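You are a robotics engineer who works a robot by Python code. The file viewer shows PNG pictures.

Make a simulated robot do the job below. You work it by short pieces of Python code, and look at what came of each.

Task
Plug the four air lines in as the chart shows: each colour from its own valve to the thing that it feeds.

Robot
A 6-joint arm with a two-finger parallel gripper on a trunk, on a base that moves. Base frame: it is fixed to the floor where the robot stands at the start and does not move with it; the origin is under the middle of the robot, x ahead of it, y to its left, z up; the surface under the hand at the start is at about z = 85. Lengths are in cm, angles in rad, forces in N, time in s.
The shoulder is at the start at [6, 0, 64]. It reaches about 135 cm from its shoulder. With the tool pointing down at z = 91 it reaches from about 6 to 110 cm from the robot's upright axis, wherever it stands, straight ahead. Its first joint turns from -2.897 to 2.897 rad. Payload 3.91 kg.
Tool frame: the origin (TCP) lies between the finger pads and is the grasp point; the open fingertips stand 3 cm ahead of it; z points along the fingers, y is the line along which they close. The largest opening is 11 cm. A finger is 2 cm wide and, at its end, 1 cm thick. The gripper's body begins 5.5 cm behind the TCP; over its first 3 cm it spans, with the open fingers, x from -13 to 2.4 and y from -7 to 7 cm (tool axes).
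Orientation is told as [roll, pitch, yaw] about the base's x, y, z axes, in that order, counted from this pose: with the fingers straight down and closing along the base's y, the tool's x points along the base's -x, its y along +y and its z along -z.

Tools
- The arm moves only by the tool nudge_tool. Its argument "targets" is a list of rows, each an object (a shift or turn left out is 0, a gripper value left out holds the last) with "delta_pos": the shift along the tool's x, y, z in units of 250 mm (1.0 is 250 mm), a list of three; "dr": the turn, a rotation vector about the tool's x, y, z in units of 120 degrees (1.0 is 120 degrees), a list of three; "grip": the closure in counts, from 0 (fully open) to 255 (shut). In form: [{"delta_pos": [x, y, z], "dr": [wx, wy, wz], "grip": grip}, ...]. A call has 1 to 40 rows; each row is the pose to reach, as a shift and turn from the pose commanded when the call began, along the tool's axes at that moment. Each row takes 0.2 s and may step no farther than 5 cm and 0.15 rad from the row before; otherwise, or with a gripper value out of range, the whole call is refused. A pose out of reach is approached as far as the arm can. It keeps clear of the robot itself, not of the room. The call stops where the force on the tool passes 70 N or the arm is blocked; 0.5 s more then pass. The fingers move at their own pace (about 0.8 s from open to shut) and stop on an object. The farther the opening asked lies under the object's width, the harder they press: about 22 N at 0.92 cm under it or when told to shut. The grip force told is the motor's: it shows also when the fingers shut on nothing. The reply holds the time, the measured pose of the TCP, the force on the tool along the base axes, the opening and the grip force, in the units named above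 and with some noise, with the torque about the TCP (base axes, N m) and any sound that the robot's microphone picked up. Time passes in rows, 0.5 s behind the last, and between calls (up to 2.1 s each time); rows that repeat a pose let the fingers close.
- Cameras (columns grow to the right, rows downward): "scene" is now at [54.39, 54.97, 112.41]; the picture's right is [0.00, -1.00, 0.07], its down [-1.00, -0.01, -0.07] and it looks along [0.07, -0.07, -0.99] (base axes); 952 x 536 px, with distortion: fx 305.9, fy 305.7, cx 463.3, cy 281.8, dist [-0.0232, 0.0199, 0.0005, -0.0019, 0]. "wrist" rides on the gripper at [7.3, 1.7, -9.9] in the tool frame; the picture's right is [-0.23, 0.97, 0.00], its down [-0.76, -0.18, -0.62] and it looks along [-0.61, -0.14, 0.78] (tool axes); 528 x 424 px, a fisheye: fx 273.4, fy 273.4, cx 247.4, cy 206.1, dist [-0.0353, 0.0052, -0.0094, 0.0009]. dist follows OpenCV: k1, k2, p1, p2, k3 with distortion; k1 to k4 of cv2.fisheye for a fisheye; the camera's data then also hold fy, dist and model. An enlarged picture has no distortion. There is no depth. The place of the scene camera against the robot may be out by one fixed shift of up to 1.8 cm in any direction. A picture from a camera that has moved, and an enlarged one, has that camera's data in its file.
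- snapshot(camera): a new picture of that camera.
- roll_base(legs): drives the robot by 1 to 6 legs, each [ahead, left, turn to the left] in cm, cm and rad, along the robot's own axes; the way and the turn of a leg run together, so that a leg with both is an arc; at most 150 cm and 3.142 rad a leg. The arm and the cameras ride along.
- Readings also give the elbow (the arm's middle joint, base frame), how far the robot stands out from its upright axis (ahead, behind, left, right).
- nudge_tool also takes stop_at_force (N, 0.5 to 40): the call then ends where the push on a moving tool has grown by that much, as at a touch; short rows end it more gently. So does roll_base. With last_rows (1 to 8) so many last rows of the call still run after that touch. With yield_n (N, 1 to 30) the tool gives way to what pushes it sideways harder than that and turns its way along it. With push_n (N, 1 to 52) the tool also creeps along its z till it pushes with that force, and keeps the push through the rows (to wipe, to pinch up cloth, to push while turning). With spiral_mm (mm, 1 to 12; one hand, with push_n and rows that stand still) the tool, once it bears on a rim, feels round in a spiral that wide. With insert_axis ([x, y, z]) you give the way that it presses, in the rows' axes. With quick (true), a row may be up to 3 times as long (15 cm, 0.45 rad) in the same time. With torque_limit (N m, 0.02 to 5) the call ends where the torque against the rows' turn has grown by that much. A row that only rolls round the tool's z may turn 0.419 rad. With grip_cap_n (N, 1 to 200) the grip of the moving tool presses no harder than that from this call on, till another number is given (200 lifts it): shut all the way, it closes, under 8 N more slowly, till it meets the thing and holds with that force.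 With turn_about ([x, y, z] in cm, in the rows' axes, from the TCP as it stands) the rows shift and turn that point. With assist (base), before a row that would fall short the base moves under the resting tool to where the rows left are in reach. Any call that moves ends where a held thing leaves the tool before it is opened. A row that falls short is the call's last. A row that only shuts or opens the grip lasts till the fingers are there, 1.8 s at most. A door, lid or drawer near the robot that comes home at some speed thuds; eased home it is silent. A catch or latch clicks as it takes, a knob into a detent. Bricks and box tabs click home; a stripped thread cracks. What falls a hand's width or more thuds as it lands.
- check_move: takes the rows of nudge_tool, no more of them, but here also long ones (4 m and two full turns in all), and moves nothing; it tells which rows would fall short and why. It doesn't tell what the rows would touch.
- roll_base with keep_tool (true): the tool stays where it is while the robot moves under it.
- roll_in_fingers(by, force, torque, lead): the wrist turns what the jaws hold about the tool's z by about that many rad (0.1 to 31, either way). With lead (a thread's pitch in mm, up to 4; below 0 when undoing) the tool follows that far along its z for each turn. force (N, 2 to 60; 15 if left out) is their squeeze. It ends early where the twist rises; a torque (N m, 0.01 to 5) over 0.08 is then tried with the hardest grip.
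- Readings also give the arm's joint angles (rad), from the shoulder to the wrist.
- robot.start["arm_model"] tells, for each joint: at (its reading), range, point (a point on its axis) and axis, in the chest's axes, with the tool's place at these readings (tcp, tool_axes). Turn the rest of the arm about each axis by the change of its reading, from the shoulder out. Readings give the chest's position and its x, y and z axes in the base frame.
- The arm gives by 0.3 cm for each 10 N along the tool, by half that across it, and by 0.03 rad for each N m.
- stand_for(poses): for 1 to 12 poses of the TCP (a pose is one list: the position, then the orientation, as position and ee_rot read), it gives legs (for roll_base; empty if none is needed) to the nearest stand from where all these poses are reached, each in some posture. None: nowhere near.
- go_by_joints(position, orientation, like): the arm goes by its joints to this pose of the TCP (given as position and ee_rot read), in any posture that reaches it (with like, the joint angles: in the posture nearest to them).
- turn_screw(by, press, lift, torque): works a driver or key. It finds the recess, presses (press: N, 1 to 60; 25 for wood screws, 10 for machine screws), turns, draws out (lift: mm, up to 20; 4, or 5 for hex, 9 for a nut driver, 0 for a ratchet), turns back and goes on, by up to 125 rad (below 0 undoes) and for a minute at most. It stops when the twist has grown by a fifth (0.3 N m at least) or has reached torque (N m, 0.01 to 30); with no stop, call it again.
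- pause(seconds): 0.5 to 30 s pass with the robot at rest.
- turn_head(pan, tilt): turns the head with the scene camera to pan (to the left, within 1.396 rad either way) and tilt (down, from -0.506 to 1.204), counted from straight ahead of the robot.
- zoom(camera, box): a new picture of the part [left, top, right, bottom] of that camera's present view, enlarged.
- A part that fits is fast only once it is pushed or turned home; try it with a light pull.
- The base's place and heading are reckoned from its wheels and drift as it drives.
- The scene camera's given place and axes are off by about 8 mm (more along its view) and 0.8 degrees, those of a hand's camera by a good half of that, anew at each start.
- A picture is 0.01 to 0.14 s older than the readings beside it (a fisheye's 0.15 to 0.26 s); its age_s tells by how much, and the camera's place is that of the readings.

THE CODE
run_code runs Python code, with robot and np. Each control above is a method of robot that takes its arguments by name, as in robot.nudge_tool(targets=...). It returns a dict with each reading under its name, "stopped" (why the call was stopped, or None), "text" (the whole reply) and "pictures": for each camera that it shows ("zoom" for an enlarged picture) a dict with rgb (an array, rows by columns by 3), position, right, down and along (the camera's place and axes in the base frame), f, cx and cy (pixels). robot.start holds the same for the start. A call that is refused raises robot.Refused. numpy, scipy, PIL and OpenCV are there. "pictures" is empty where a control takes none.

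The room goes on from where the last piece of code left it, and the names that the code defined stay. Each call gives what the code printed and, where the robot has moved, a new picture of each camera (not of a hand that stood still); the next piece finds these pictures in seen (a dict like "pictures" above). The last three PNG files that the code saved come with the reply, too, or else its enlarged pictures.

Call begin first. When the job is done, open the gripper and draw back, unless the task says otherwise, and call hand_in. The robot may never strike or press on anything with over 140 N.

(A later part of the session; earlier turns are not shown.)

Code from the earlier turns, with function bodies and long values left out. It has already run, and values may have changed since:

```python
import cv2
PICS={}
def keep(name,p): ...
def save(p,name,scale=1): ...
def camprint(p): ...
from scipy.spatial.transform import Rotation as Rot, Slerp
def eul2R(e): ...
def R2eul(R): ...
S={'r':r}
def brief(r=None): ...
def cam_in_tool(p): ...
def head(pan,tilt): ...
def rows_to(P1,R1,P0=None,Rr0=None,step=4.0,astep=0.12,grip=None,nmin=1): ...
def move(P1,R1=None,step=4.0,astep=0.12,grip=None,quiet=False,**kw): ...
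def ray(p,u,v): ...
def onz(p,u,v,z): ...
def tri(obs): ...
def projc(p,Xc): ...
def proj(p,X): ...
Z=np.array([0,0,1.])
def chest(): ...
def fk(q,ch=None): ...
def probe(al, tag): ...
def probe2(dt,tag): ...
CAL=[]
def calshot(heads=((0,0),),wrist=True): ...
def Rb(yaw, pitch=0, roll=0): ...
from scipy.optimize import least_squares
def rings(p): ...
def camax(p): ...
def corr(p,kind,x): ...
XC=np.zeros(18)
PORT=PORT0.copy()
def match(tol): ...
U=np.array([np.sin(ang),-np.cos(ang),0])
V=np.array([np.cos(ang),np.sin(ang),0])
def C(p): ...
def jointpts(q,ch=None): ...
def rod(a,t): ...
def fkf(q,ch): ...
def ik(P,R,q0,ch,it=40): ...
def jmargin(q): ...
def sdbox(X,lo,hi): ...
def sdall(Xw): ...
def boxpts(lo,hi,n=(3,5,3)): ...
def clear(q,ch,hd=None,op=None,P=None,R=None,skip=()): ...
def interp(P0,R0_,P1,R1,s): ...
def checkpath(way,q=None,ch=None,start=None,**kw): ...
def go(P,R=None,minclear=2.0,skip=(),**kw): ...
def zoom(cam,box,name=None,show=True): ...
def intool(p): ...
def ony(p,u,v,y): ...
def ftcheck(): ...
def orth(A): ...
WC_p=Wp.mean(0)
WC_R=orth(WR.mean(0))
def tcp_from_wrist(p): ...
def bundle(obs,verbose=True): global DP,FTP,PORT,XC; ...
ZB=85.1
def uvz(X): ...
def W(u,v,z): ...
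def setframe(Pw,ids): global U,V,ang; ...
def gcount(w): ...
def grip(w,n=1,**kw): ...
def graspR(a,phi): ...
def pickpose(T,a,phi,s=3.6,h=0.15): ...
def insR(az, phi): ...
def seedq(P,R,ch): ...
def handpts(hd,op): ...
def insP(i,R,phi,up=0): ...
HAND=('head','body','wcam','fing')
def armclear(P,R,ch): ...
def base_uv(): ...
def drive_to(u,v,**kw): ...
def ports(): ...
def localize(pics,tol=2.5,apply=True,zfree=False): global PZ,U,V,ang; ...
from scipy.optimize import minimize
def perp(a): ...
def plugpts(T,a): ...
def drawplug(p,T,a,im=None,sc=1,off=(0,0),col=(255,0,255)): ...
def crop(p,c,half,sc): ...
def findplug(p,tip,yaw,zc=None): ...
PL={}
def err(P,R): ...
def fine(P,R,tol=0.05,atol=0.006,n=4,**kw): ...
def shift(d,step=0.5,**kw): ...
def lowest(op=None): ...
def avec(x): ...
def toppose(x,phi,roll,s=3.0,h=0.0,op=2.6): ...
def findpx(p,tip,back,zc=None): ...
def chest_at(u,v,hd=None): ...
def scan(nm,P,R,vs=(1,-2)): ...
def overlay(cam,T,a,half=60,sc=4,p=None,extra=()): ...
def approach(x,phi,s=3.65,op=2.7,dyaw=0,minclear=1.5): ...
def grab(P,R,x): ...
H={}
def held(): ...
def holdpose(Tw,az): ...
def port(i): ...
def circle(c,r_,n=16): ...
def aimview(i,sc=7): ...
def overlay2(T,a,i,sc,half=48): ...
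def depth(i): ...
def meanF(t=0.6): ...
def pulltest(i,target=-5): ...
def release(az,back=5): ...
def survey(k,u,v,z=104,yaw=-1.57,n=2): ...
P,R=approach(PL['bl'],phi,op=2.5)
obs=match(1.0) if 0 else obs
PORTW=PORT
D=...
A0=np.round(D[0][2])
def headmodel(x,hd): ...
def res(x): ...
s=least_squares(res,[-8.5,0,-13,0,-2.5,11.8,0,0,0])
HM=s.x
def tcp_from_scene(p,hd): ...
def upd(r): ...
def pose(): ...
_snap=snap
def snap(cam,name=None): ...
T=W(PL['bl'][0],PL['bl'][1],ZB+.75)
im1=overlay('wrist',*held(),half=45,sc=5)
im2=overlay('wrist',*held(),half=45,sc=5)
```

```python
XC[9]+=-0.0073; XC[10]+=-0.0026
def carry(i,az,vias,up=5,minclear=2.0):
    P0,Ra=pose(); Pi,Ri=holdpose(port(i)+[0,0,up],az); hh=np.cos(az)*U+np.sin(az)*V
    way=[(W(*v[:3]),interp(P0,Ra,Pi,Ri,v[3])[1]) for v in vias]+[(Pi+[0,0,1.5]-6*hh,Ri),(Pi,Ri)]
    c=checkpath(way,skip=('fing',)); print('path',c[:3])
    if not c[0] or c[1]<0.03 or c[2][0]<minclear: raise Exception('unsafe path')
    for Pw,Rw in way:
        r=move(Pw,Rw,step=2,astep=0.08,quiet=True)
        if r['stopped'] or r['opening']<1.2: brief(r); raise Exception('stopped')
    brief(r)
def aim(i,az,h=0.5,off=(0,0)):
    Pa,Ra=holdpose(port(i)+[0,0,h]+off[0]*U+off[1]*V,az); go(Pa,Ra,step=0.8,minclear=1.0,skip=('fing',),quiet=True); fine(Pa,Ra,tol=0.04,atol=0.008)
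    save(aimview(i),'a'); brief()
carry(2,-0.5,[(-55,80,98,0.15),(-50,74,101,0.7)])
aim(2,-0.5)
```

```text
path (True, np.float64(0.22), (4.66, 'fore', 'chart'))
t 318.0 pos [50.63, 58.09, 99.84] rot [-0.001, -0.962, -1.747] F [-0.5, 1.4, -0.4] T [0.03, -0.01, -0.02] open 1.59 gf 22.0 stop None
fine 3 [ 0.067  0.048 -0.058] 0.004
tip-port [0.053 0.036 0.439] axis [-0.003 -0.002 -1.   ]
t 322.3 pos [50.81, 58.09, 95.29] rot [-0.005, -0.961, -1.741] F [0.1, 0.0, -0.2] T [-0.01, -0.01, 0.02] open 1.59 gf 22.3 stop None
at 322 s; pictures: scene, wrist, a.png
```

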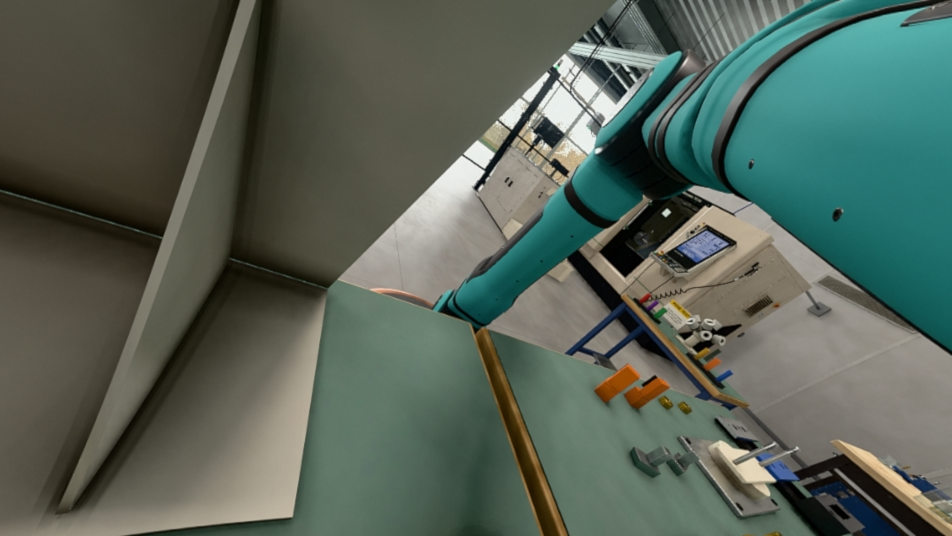

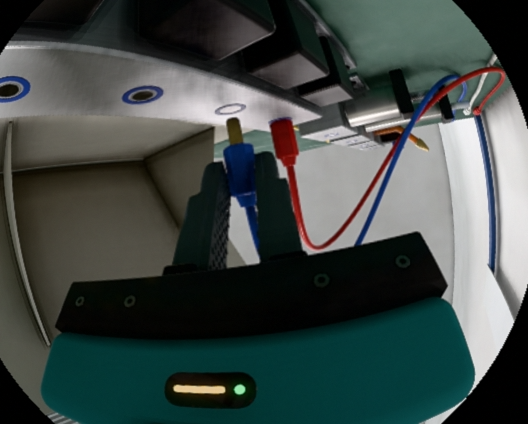

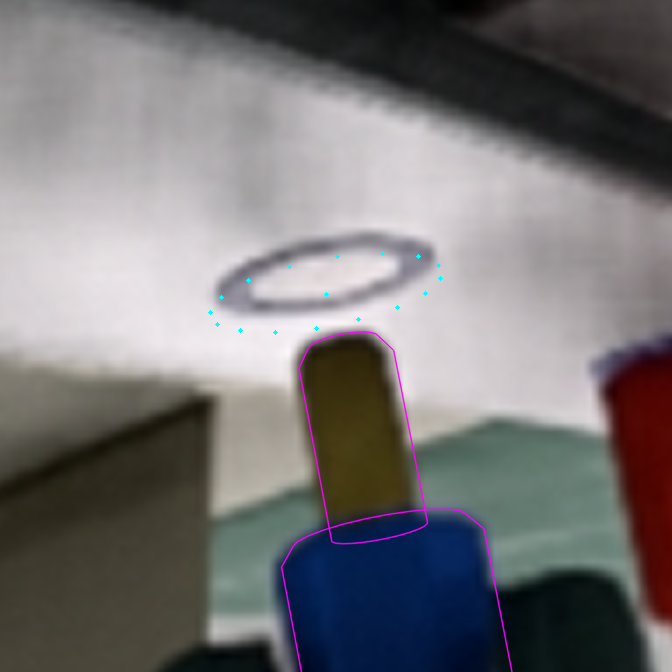

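```python
def insert(i,az,offh=-0.1,offy=0.0):
    hh=np.cos(az)*U+np.sin(az)*V; yy=np.cross(Z,hh)
    Pa,Ra=holdpose(port(i)+[0,0,0.25]+offh*hh+offy*yy,az); fine(Pa,Ra,tol=0.05,atol=0.01,n=3)
    r=move(Pa+[0,0,-1.1],pose()[1],step=0.08,stop_at_force=5); d=depth(i); print('depth',d)
    if d[2]>-0.3:
        print('on the rim',meanF()); save(aimview(i),'a'); return False
    F=meanF(); print(F)
    r=shift(np.array([-F[0]*-0.012,-F[1]*-0.012,-1.6-d[2]-0.75]),step=0.07,stop_at_force=24); print('depth',depth(i),r.get('heard'))
    save(aimview(i),'a'); return r.get('heard')
res_=insert(2,-0.5); print(res_)
```

```text
fine 2 [-0.043  0.077  0.057] 0.0058
t 327.4 pos [50.8, 58.24, 94.32] rot [0.002, -0.954, -1.749] F [1.3, 3.7, -1.3] T [0.14, -0.02, 0.04] open 1.59 gf 21.5 stop stopped in row 12: the force on the tool changed by as much as was asked; the commanded pose now lies on the row's line, as far along as the tool got
    {'stopped in row 12': "the force on the tool changed by as much as was asked; the commanded pose now lies on the row's line, as far along as the tool got"}
depth [-0.148  0.109 -0.353]
[ 0.95  3.75 -0.75]
t 334.1 pos [50.68, 58.39, 93.16] rot [0.016, -0.973, -1.757] F [3.4, -1.8, 20.7] T [-0.52, 0.02, 0.1] open 1.59 gf 22.2 stop None
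    {'heard': 'snap'}
depth [-0.129  0.102 -1.574] snap
tip-port [-0.129  0.102 -1.574] axis [ 0.016  0.001 -1.   ]
snap
at 334 s; pictures: scene, wrist, a.png
```

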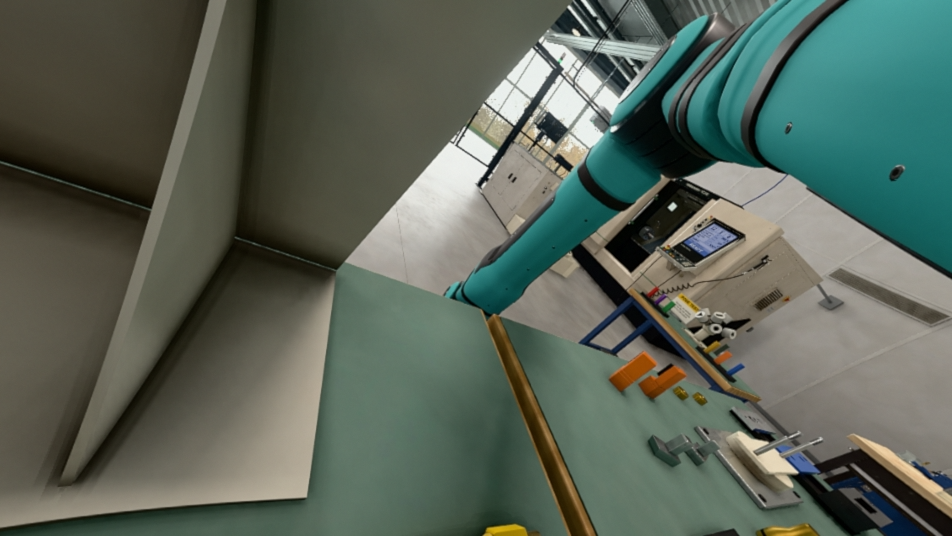

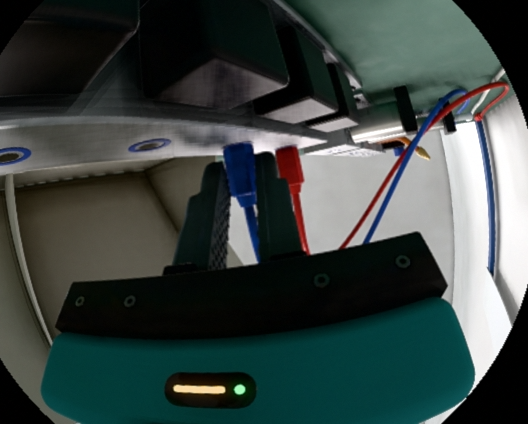

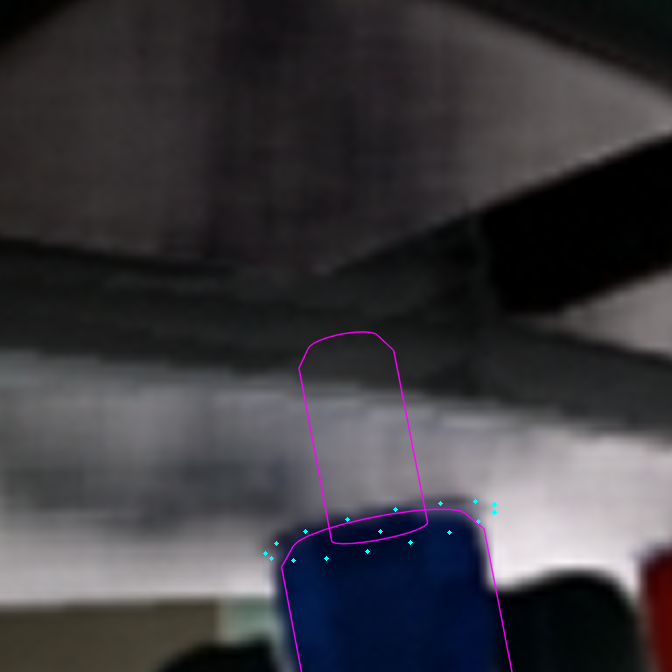

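```python
ok=pulltest(2); print(ok)
if ok:
    release(-0.5)
    P,R=pose(); go(W(-52,73,102),R,skip=('fing',))
    go(W(-62,75,108),Rb(-1.57,0)); head(0,-0.45); p=snap('scene','o1'); save(p,'a')
    survey('wh',-66,76,106)
```

```text
Fz [ 3.18 -1.12 20.57] depth -1.58
  Fz [-0.17  0.74  8.35] depth -1.57
  Fz [2.2  2.02 1.35] depth -1.57
  Fz [-0.46  4.98 -4.85] depth -1.55
  rest [ 2.09  2.99 -1.65]
True
t 341.6 pos [50.83, 58.45, 93.29] rot [0.003, -0.951, -1.748] F [0.2, -0.2, 0.3] T [0.02, -0.01, 0.02] open 2.98 gf 0.0 stop None
    {'mean force': [0.3, 0.23, -0.31]}
clear (4.87, 'wcam', 'valves') jm 0.57
t 343.0 pos [51.36, 62.22, 95.77] rot [0.007, -0.959, -1.75] F [-0.3, 0.2, -0.4] T [-0.01, 0.04, -0.02] open 2.98 gf 0.1 stop None
clear (7.26, 'wcam', 'valves') jm 0.38
t 344.5 pos [51.26, 75.27, 102.13] rot [0.004, -0.959, -1.751] F [-0.3, 1.1, -0.3] T [-0.02, 0.03, 0.04] open 2.98 gf 0.1 stop None
clear (8.88, 'wrist', 'postL') jm 0.36
t 346.9 pos [50.01, 85.25, 108.0] rot [-0.002, -0.003, -1.246] F [0.0, -0.8, 0.6] T [-0.02, 0.03, 0.01] open 2.98 gf 0.0 stop None
head [0.0, -0.449] None None [90.0, 30.5, 30.5, 30.5]
head [0.0, 0.002] None None [89.0, 30.5, 30.5, 30.5]
loc n 2 ids [0] shift [-0.005  0.     0.     0.   ] rms px 0.003048686627926567
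frame [-0.977  2.447  0.   ] 18.816308014772495
base [-93.77  -0.52  -0.34]
[-69.146  86.005   3.184] [array([-69.171,  86.027,   3.188]), array([-69.17 ,  86.024,   3.19 ])]
at 352 s; pictures: scene, wrist, a.png, b.png
```

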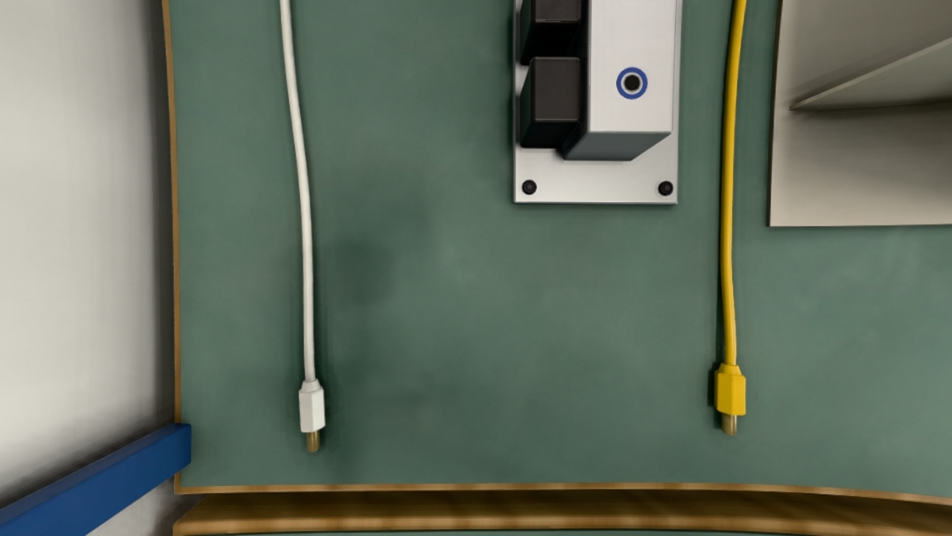

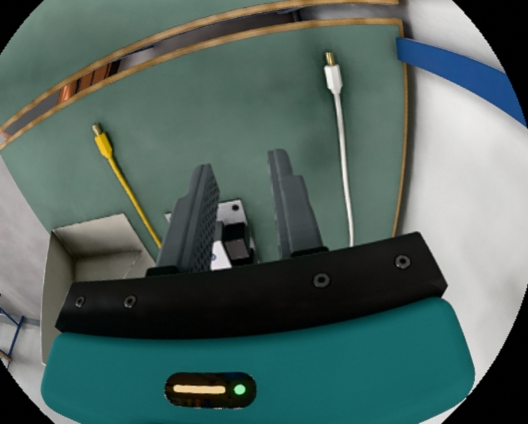

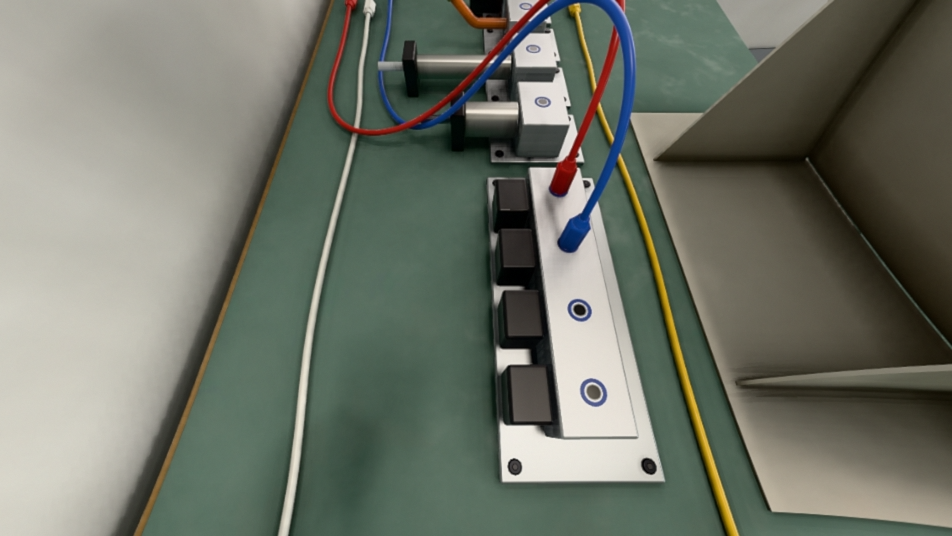

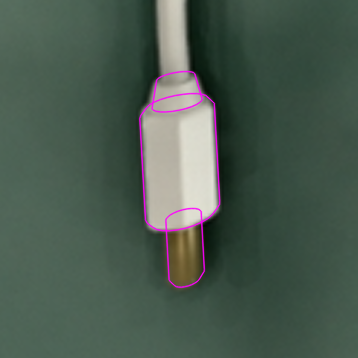

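```python
def approach(x,phi,s=3.65,op=2.7,dyaw=0,minclear=1.5,up=7):
    a=avec(x); c=W(x[0],x[1],0)-a*3.0; a2=avec([0,0,x[2]+dyaw])
    P,R=pickpose(c+a2*3.0,a2,phi,s=s,h=-0.02); grip(op)
    cb=checkpath([(P+[0,0,up],R),(P,R)],skip=('fing',)); print('to bottom',cb[:3])
    if not cb[0] or cb[2][0]<minclear: raise Exception('unsafe')
    go(P+[0,0,up],R,minclear=minclear,skip=('fing',),quiet=True); go(P+[0,0,2.0],R,step=1.5,minclear=minclear,skip=('fing',),quiet=True); fine(P+[0,0,2.0],R,tol=0.07,n=3)
    save(overlay('wrist',W(x[0],x[1],ZB+.75),a,half=45,sc=5),'b')
    return P,R
def lift(up=4):
    im1=overlay('wrist',*held(),half=45,sc=5); shift(np.array([0,0,up]),step=1); im2=overlay('wrist',*held(),half=45,sc=5); save(np.concatenate([im1,im2],1),'a')
phi=54; head(-1.39,0.4)
P,R=approach(PL['wh'],phi,op=2.7)
r=grab(P,R,PL['wh']); lift()
```

```text
head [-1.388, 0.4] None None [87.3, 30.5, 30.5, 30.5]
t 354.7 pos [49.52, 89.34, 106.14] rot [-0.004, 0.006, -1.245] F [0.4, -0.5, 0.7] T [0.01, 0.01, 0.0] open 2.75 gf 0.1 stop None
    {'mean force': [-0.08, 0.05, -0.02]}
to bottom (True, np.float64(0.23), (2.72, 'upper', 'nb'))
fine 2 [ 0.035 -0.049  0.067] 0.0069
t 361.7 pos [59.83, 91.27, 88.1] rot [0.002, 0.631, -1.196] F [-0.2, -0.6, 0.1] T [0.0, 0.03, 0.01] open 2.75 gf 0.0 stop None
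low -0.059450866893485 [-0.     0.045 -0.017]
t 362.7 pos [59.83, 91.25, 88.09] rot [0.001, 0.632, -1.196] F [-0.3, 0.0, 1.6] T [0.02, -0.02, 0.0] open 1.6 gf 21.7 stop None
    {'mean force': [0.57, 0.68, 1.13]}
low -0.06177837699732436
in hand [2.475 0.    4.48 ] [0.807 0.    0.59 ] 53.81602999463607
t 364.2 pos [59.96, 91.36, 92.02] rot [0.001, 0.631, -1.197] F [-0.3, -0.9, -0.2] T [-0.01, 0.02, -0.02] open 1.6 gf 22.2 stop None
at 364 s; pictures: scene, wrist, b.png, a.png
```

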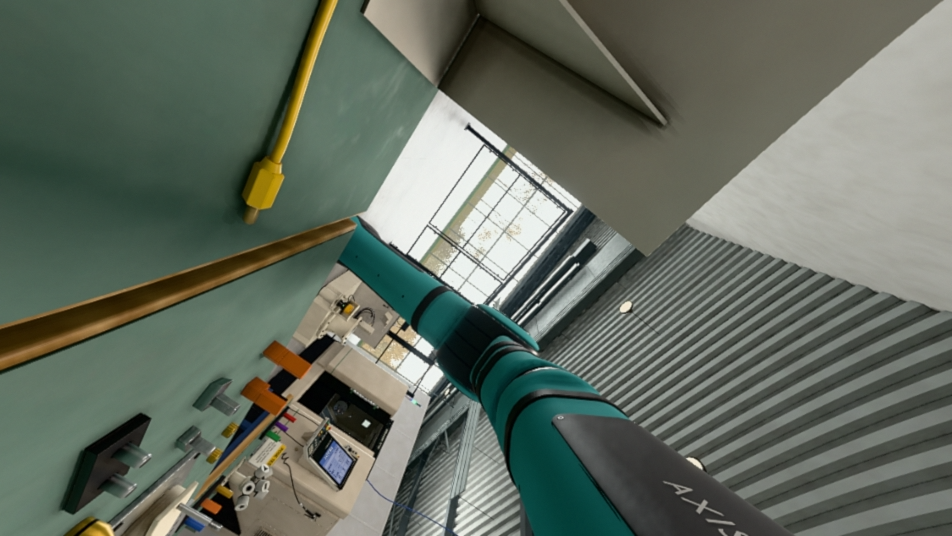

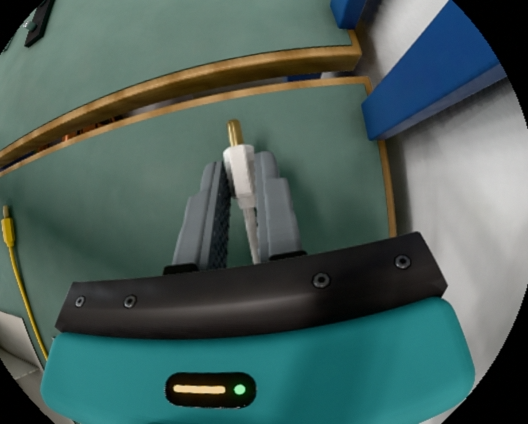

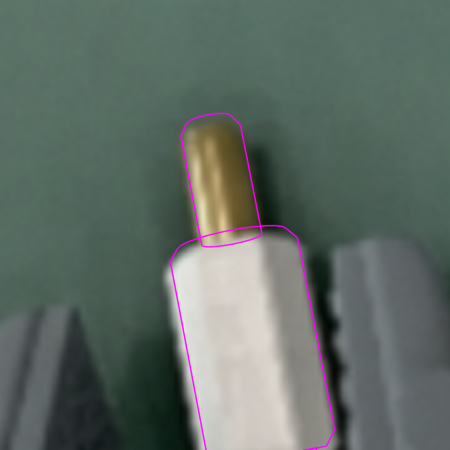

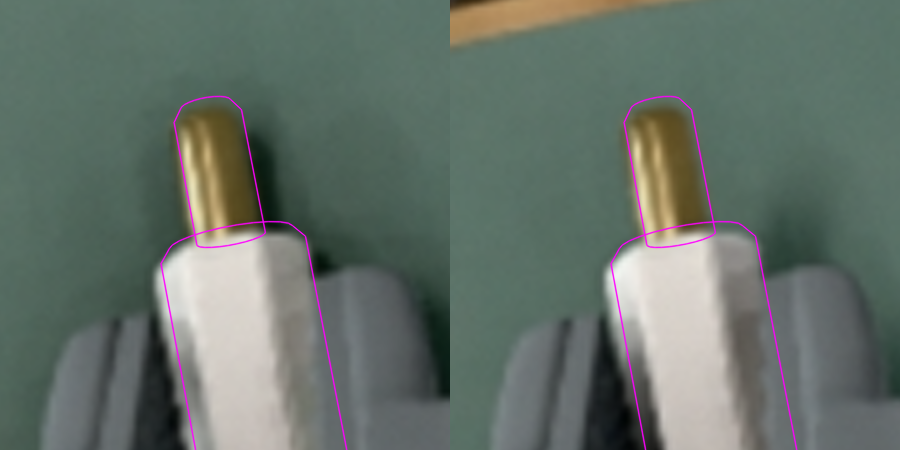

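```python
H['T']=H['T']-0.08*H['a']
hh=np.cos(-0.5)*U+np.sin(-0.5)*V
carry(1,-0.5,[(-62,81,98,0.15),(-55,74,101,0.7)])
aim(1,-0.5,off=(-0.17*np.cos(0.5),0.17*np.sin(0.5)))
```

```text
path (True, np.float64(0.28), (4.04, 'upper', 'nb'))
t 372.4 pos [48.69, 63.58, 99.71] rot [0.0, -0.94, -1.74] F [0.6, 0.6, -0.8] T [0.01, 0.01, -0.03] open 1.6 gf 22.0 stop None
fine 1 [ 0.025  0.028 -0.012] 0.0078
tip-port [-0.119  0.119  0.489] axis [ 0.003  0.004 -1.   ]
t 374.9 pos [48.87, 63.75, 95.27] rot [0.007, -0.939, -1.758] F [-0.5, 0.9, -1.1] T [0.01, 0.03, 0.04] open 1.6 gf 22.0 stop None
at 375 s; pictures: scene, wrist, a.png
```

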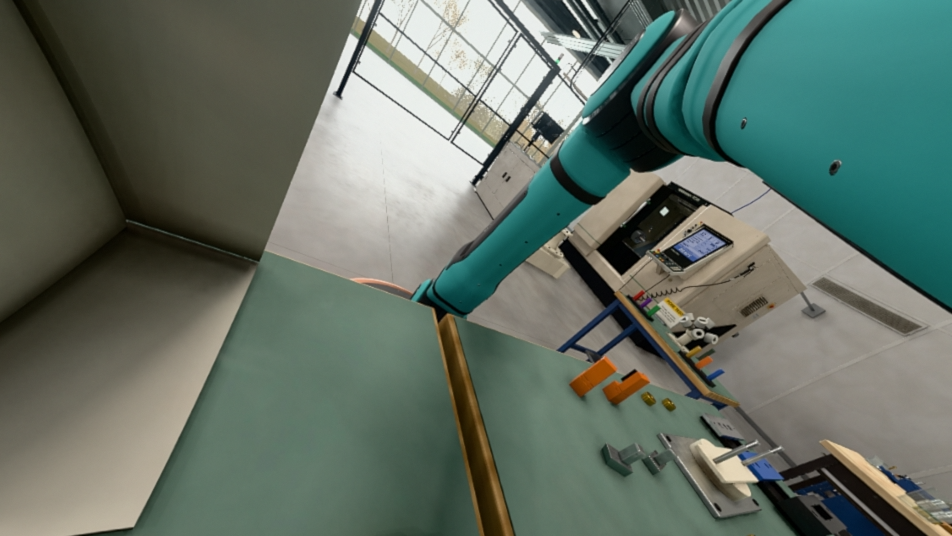

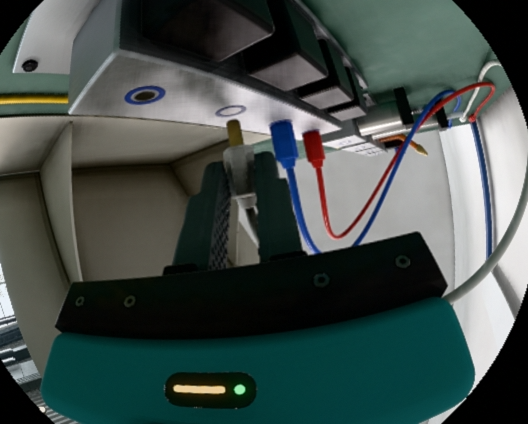

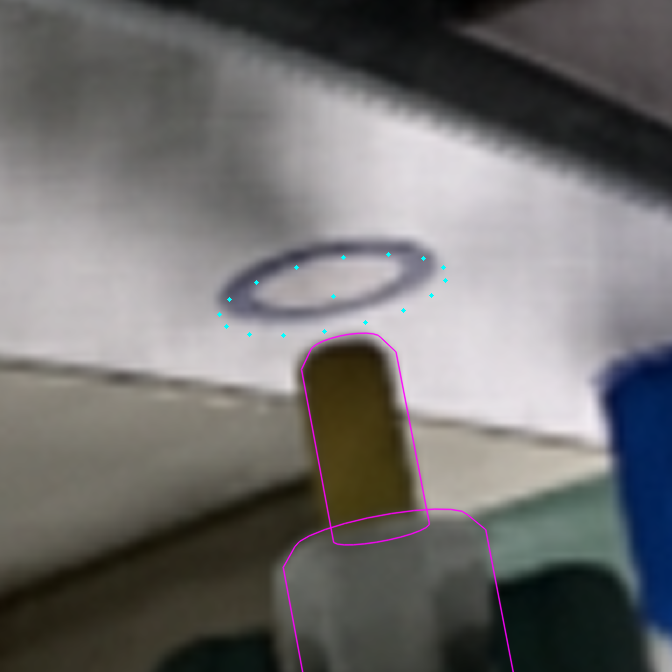

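```python
res_=insert(1,-0.5,offh=-0.18,offy=0.02); print(res_)
if res_=='snap':
    ok=pulltest(1); print(ok)
    if ok: release(-0.5)
```

```text
fine 1 [-0.029 -0.005 -0.018] 0.0057
t 378.2 pos [48.83, 63.87, 94.41] rot [0.001, -0.942, -1.738] F [1.6, -1.3, -1.7] T [-0.05, -0.14, 0.09] open 1.6 gf 22.7 stop stopped in row 11: the force on the tool changed by as much as was asked; the commanded pose now lies on the row's line, as far along as the tool got
    {'stopped in row 11': "the force on the tool changed by as much as was asked; the commanded pose now lies on the row's line, as far along as the tool got"}
depth [-0.198  0.108 -0.271]
on the rim [ 2.9  -0.72 -1.15]
tip-port [-0.201  0.107 -0.268] axis [ 0.002 -0.001 -1.   ]
False
at 379 s; pictures: scene, wrist, a.png
```

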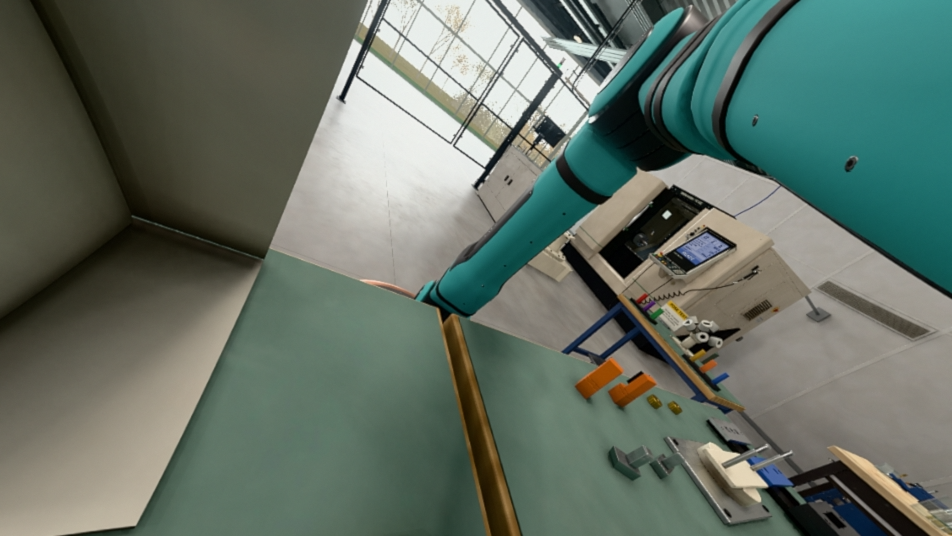

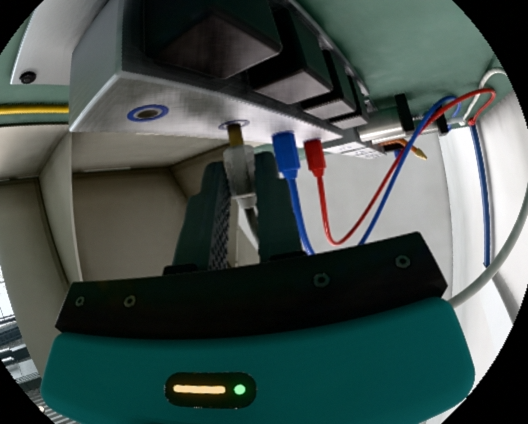

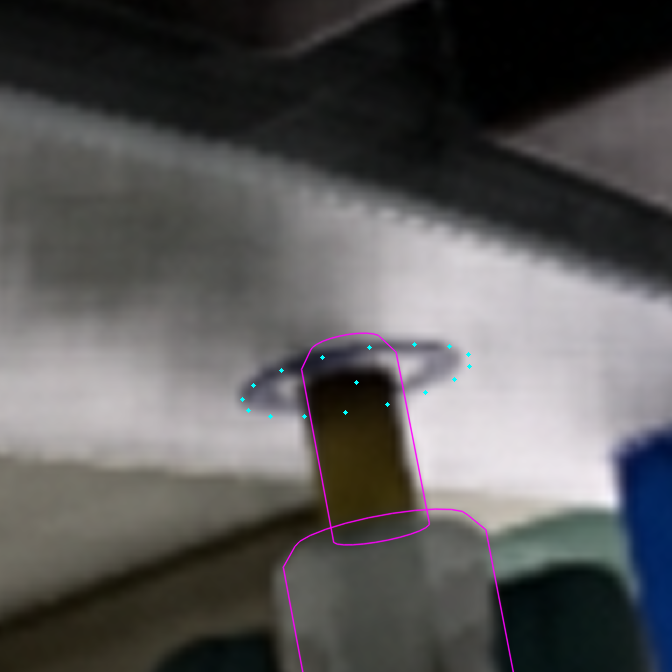

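```python
def press(i):
    F=meanF(); d=depth(i); print(F,d)
    r=shift(np.array([F[0]*0.012,F[1]*0.012,-1.6-d[2]-0.72]),step=0.07,stop_at_force=24); print('depth',depth(i),r.get('heard'))
    save(aimview(i),'a'); return r.get('heard')
def insert(i,az,offh=-0.18,offy=0.03):
    hh=np.cos(az)*U+np.sin(az)*V; yy=np.cross(Z,hh)
    Pa,Ra=holdpose(port(i)+[0,0,0.25]+offh*hh+offy*yy,az); fine(Pa,Ra,tol=0.05,atol=0.01,n=3)
    r=move(Pa+[0,0,-1.1],pose()[1],step=0.08,stop_at_force=5); d=depth(i); print('depth',d)
    if d[2]>-0.22:
        print('on the rim',meanF()); save(aimview(i),'a'); return False
    return press(i)
res_=press(1); print(res_)
if res_=='snap':
    ok=pulltest(1); print(ok)
    if ok: release(-0.5)
```

```text
[ 3.2  -0.92 -0.93] [-0.203  0.1   -0.256]
t 385.8 pos [48.85, 63.92, 93.09] rot [0.002, -0.955, -1.742] F [2.2, -2.3, 20.2] T [-0.4, 0.04, 0.04] open 1.6 gf 22.4 stop None
    {'heard': 'snap'}
depth [-0.17   0.139 -1.61 ] snap
tip-port [-0.17   0.139 -1.61 ] axis [ 0.015 -0.008 -1.   ]
snap
  Fz [ 2.57 -2.4  20.84] depth -1.62
  Fz [ 1.8  -0.51 10.42] depth -1.61
  Fz [-0.69  1.43 -0.83] depth -1.61
  Fz [ 0.14  0.64 -5.57] depth -1.6
  rest [ 4.23 -0.62 -3.64]
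True
t 393.1 pos [48.86, 63.88, 93.08] rot [0.004, -0.937, -1.739] F [0.6, 0.0, -0.1] T [-0.02, 0.0, 0.0] open 3.0 gf 0.1 stop None
    {'mean force': [0.28, -0.2, -1.08]}
clear (6.96, 'body', 'valves') jm 0.54
t 394.6 pos [49.55, 67.78, 95.74] rot [0.004, -0.937, -1.739] F [0.5, -0.1, 0.5] T [0.0, 0.03, -0.02] open 3.0 gf 0.1 stop None
at 395 s; pictures: scene, wrist, a.png
```

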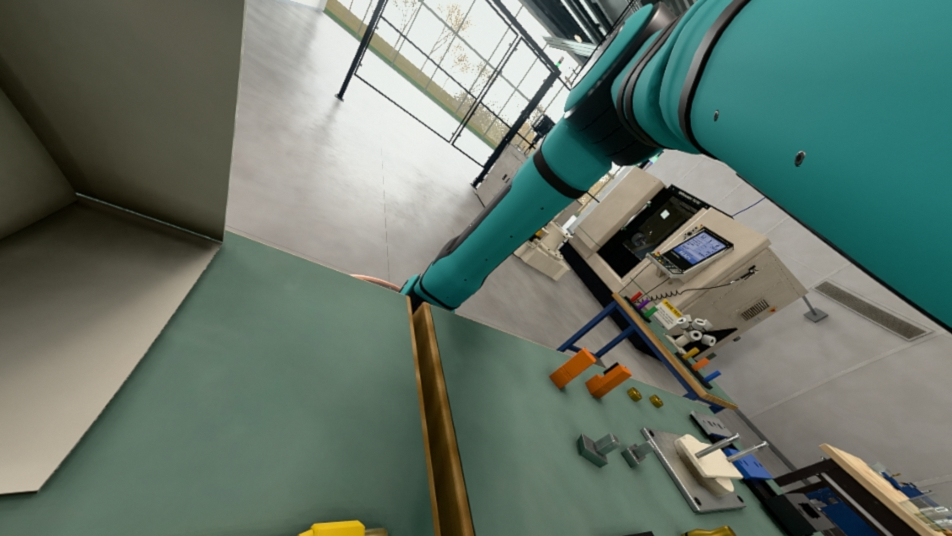

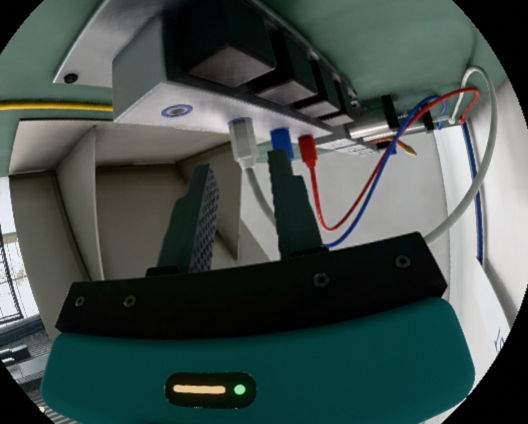

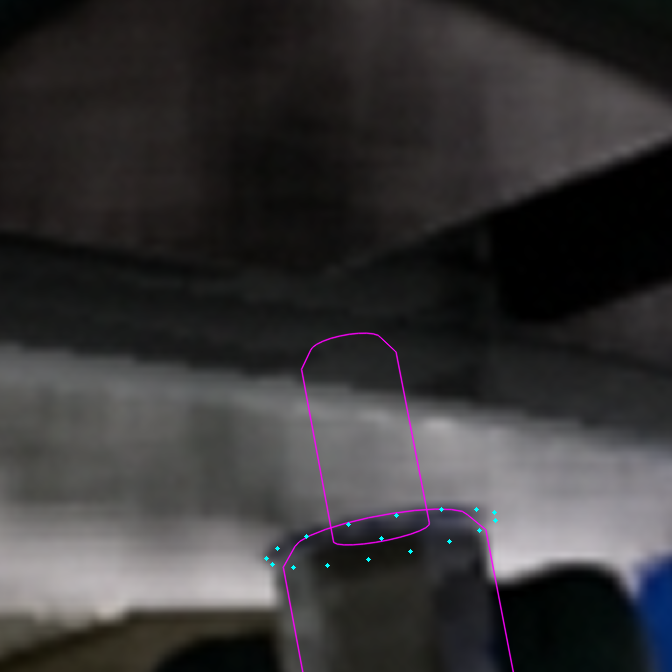

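```python
P,R=pose(); go(W(-60,72,100),R,skip=('fing',))
go(W(-68,70,108),Rb(-1.57,0)); head(0,-0.45); p=snap('scene','o1'); save(p,'a')
survey('yel',-68,65,106)
x=PL['yel']
us=[-94,-98,-102,-106,-110,-114]; print(us)
for ph in(56,62):
    for dy in(0.3,0.45):
        scan('yel %d %.2f'%(ph,dy),*pickpose(W(x[0],x[1],0)-3*avec(x)+3*avec([0,0,x[2]+dy]),avec([0,0,x[2]+dy]),ph),vs=(0,))
```

```text
clear (8.52, 'body', 'valves') jm 0.35
t 396.5 pos [47.92, 82.64, 99.83] rot [-0.003, -0.944, -1.738] F [0.6, -0.8, -0.4] T [0.02, -0.02, 0.01] open 3.0 gf 0.1 stop None
clear (10.23, 'wrist', 'postL') jm 0.38
t 398.9 pos [43.35, 89.33, 108.09] rot [0.001, -0.002, -1.242] F [-0.2, -0.3, -0.8] T [-0.03, 0.0, -0.02] open 3.0 gf 0.1 stop None
head [0.0, -0.449] None None [83.2, 30.5, 30.5, 30.5]
head [0.0, -0.002] None None [82.3, 30.5, 30.5, 30.5]
loc n 2 ids [0] shift [0.007 0.007 0.    0.   ] rms px 0.0031917964909632603
frame [-0.97   2.455  0.   ] 18.816308014772492
base [-93.76  -0.52  -0.34]
[-67.87   56.176   3.133] [array([-67.908,  56.204,   3.141]), array([-67.923,  56.209,   3.135])]
[-94, -98, -102, -106, -110, -114]
yel 56 0.30        v  0 [0.4 0.9 1.4 1.8 2.1 2.5]
yel 56 0.45        v  0 [1.6 2.1 2.6 3.1 3.5 4. ]
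yel 62 0.30        v  0 [1.4 1.8 2.1 2.5 2.8 3.1]
yel 62 0.45        v  0 [2.5 2.9 3.2 3.6 4.  4.3]
at 404 s; pictures: scene, wrist, a.png, b.png
```

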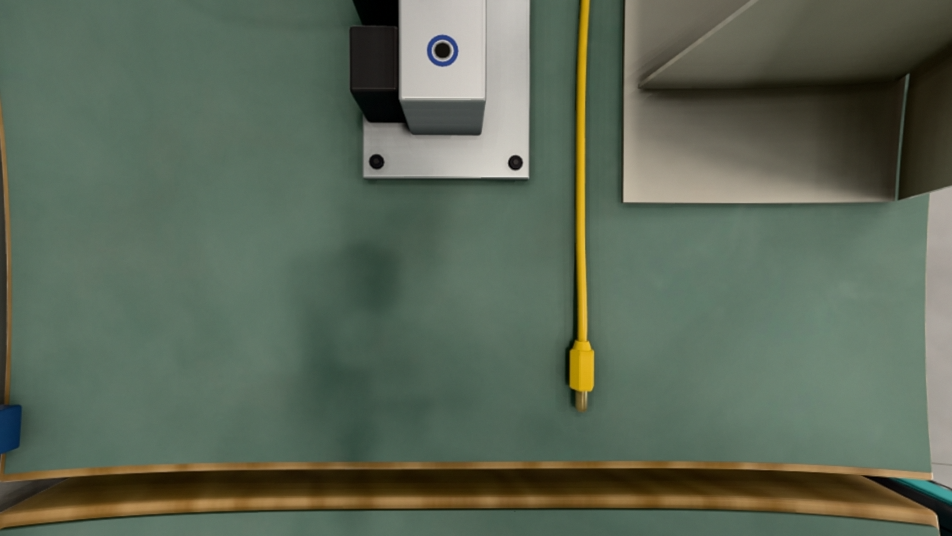

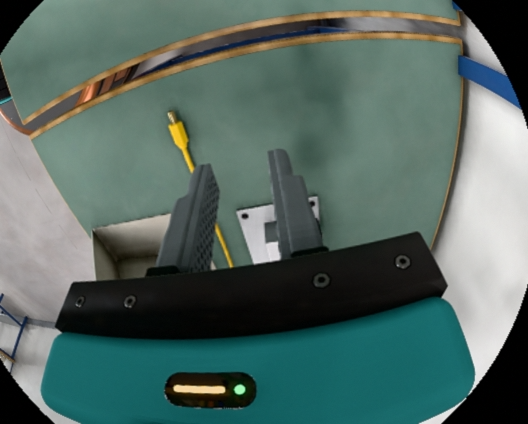

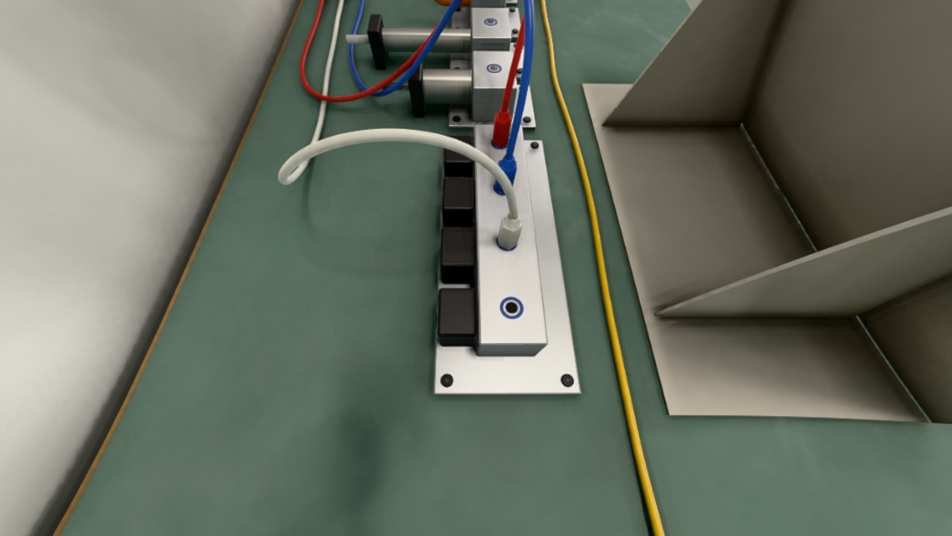

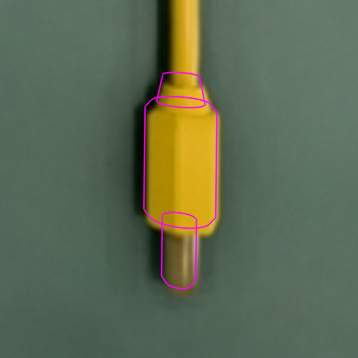

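```python
drive_to(-111.5,-0.3)
survey('yel',-65,65,106)
q=C(PICS['sv']); x=PL['yel'].copy()
for hd in((1.39,0.4),(-1.39,0.4)):
    P,R=pickpose(W(x[0],x[1],0)-3*avec(x)+3*avec([0,0,x[2]+.28]),avec([0,0,x[2]+.28]),60); qq=seedq(P,R,chest()); print(hd,qq,clear(qq,chest(),hd=hd,skip=('fing',)),clear(qq,chest(),hd=hd,skip=HAND))
T=W(x[0],x[1],ZB+.75); save(overlay('scene',T,avec(x),half=60,sc=6,p=PICS['sv']),'b')
```

```text
leg [-5.7 16.8  0. ] clear (8.47, 'wcam', 'nbchart')
t 405.6 pos [33.1, 104.67, 105.86] rot [0.0, -0.002, -1.239] F [-0.2, 0.2, 0.0] T [0.06, 0.0, -0.01] open 3.0 gf 0.0 stop None
base [-110.994   -0.424   -0.332]
head [0.0, -0.002] None None [77.6, 30.5, 30.5, 30.5]
loc n 2 ids [0] shift [-0.061  0.155  0.     0.   ] rms px 0.000967760954005671
frame [-1.031  2.61   0.   ] 18.81630801477248
base [-110.82   -0.41   -0.33]
[-67.915  56.206   3.138] [array([-67.831,  56.175,   3.149]), array([-67.817,  56.192,   3.145])]
(1.39, 0.4) [0.462 0.331 0.    1.547 0.238 1.727 0.471] (1.58, 'head', 'valves') (2.49, 'fore', 'chart')
(-1.39, 0.4) [0.462 0.331 0.    1.547 0.238 1.727 0.471] (2.1, 'head', 'valves') (2.49, 'fore', 'chart')
at 410 s; pictures: scene, wrist, b.png
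```

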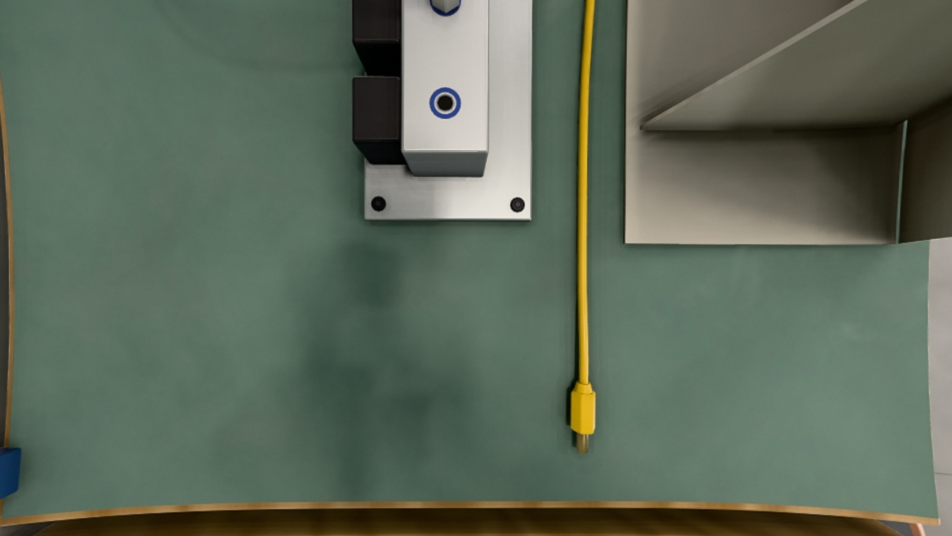

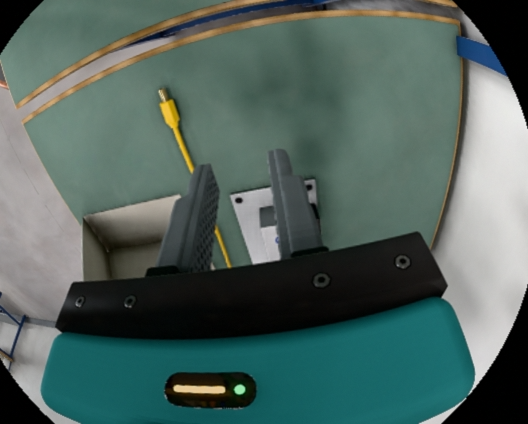

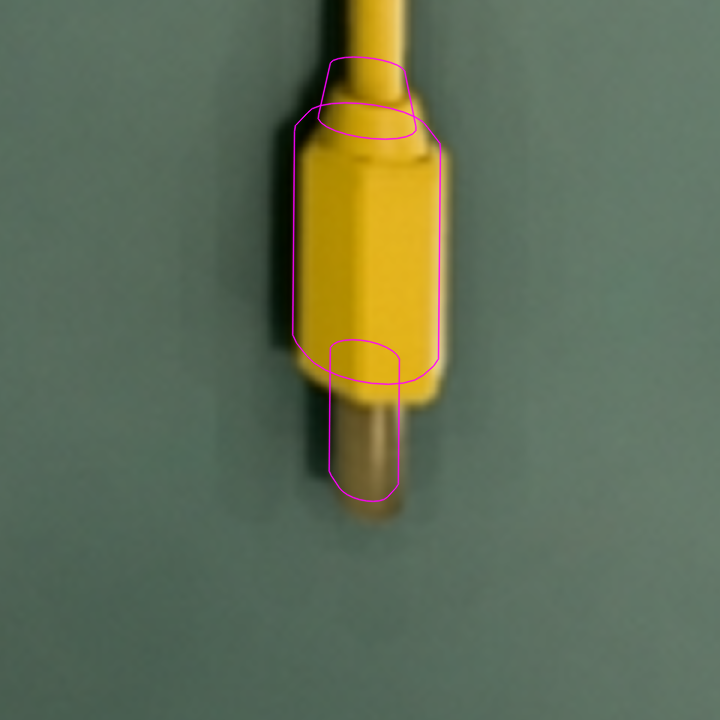

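```python
import inspect
def findplug(p,tip,yaw,zc=None):
    q=C(p); zc=ZB+0.75 if zc is None else zc
    def TA(x): return W(x[0],x[1],zc),np.cos(x[2])*U+np.sin(x[2])*V
    x0=np.array([tip[0],tip[1],yaw]); T,a=TA(x0); c=proj(q,T-2.4*a)[0]
    pp=np.concatenate([proj(q,X) for X in plugpts(T,a)]); hs=np.abs(pp-c).max()*1.6; sc=120/hs
    im,off=crop(q,c,(hs,hs),sc); f=cv2.GaussianBlur(im.astype(np.float32),(0,0),1)
    bg=np.median(f.reshape(-1,3),0); e=bg/np.linalg.norm(bg); al=f@e; ch=np.linalg.norm(f-al[...,None]*e,axis=2)/np.linalg.norm(bg)
    m=np.maximum(np.clip((ch-0.10)/0.12,0,1),np.clip((al/np.linalg.norm(bg)-1.25)/0.4,0,1))
    def cost(x):
        t=np.zeros(m.shape,np.uint8); T,a=TA(x)
        for X in plugpts(T,a):
            px=(proj(q,X)-off+0.5)*sc-0.5; cv2.fillConvexPoly(t,cv2.convexHull((px*16).astype(np.int32)),255,cv2.LINE_AA,4)
        t=cv2.GaussianBlur(t,(0,0),1.5)/255.; return -(t*(2*m-1)).sum()
    best=min((minimize(cost,x0+[du,dv,0],method='Nelder-Mead',options=dict(initial_simplex=x0+[du,dv,0]+np.r_[np.zeros((1,3)),np.diag([.4,.4,.12])],xatol=2e-3,fatol=0.5)) for du,dv in[(0,0),(.5,.3),(-.5,-.3)]),key=lambda s:s.fun)
    T,a=TA(best.x); im2,off2=crop(q,c,(hs,hs),sc*1.5); return best.x,drawplug(q,T,a,im2,sc*1.5,off2)[:358,:358]
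x,im=findplug(PICS['sv'],PL['yel'][:2],PL['yel'][2]); print(x); save(im,'a')
PL['yel']=np.array([-68.06,56.14,3.14]); x=PL['yel']
head(-1.39,0.4)
phi=60; go(W(-68,60,99),graspR(avec([0,0,x[2]+.28]),75),skip=('fing',))
P,R=approach(x,phi,op=3.3,dyaw=0.28,up=4)
```

```text
[-67.967  56.135   3.137]
head [-1.388, 0.4] None None [83.1, 30.5, 30.5, 34.3]
clear (5.07, 'head', 'chart') jm 0.34
t 413.4 pos [33.75, 86.42, 99.06] rot [0.003, 0.259, -0.965] F [0.2, -0.5, 0.4] T [0.0, -0.01, 0.0] open 3.0 gf 0.0 stop None
t 413.9 pos [33.74, 86.42, 99.11] rot [0.001, 0.261, -0.965] F [0.6, 0.1, -0.5] T [0.04, 0.02, 0.0] open 3.31 gf 0.0 stop None
    {'mean force': [0.23, -0.02, 0.16]}
to bottom (True, np.float64(0.22), (1.84, 'fore', 'chart'))
fine 2 [ 0.029 -0.009 -0.022] 0.0028
at 418 s; pictures: scene, wrist, a.png, b.png
```

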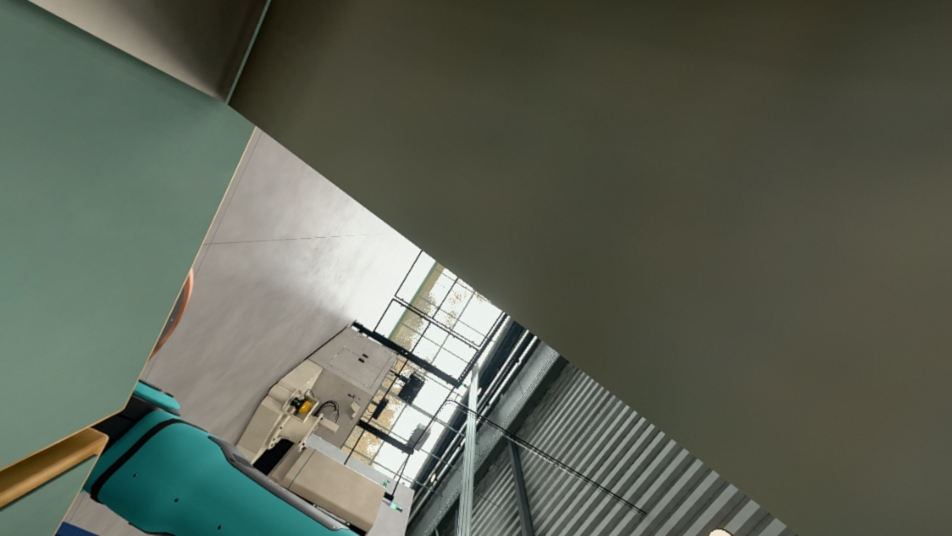

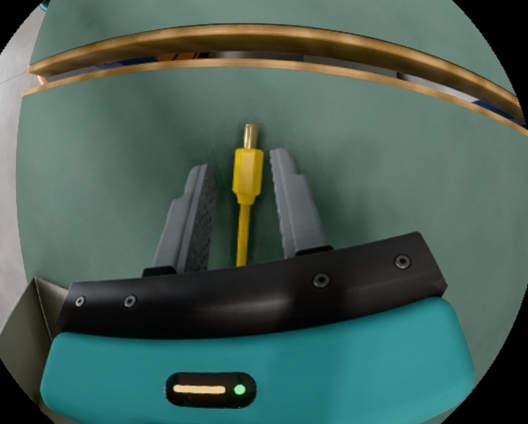

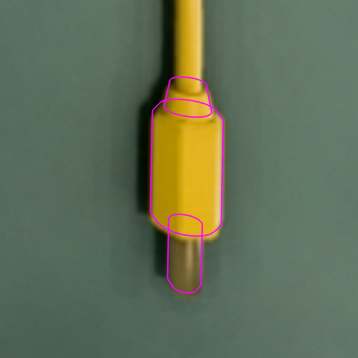

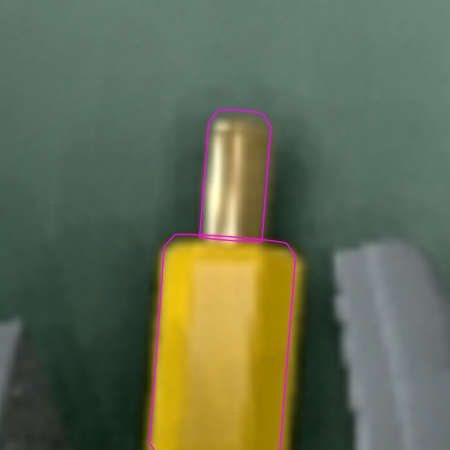

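```python
x=PL['yel']; a2=avec([0,0,x[2]+.28]); t2=uvz(W(x[0],x[1],0)-3*avec(x)+3*a2); x2=np.array([t2[0],t2[1],x[2]+.28])
r=grab(P,R,x2); lift(2.5)
```

```text
t 420.2 pos [31.96, 81.34, 88.15] rot [0.006, 0.515, -0.963] F [0.4, 0.8, -0.2] T [-0.02, 0.04, -0.02] open 3.31 gf 0.1 stop None
low -0.02282500639631735 [-0.14  -0.031  0.029]
t 421.1 pos [31.97, 81.27, 88.13] rot [0.004, 0.515, -0.965] F [-0.4, -1.1, 1.6] T [0.02, 0.02, -0.01] open 1.6 gf 22.1 stop None
    {'mean force': [-0.47, -0.41, 1.08]}
low -0.02726778713741851
in hand [2.53  0.    4.066] [0.869 0.    0.495] 60.33458999405986
t 422.3 pos [31.87, 81.5, 90.7] rot [0.004, 0.515, -0.963] F [0.6, -0.1, -0.3] T [-0.01, 0.02, -0.02] open 1.6 gf 22.1 stop None
at 422 s; pictures: scene, wrist, a.png
```

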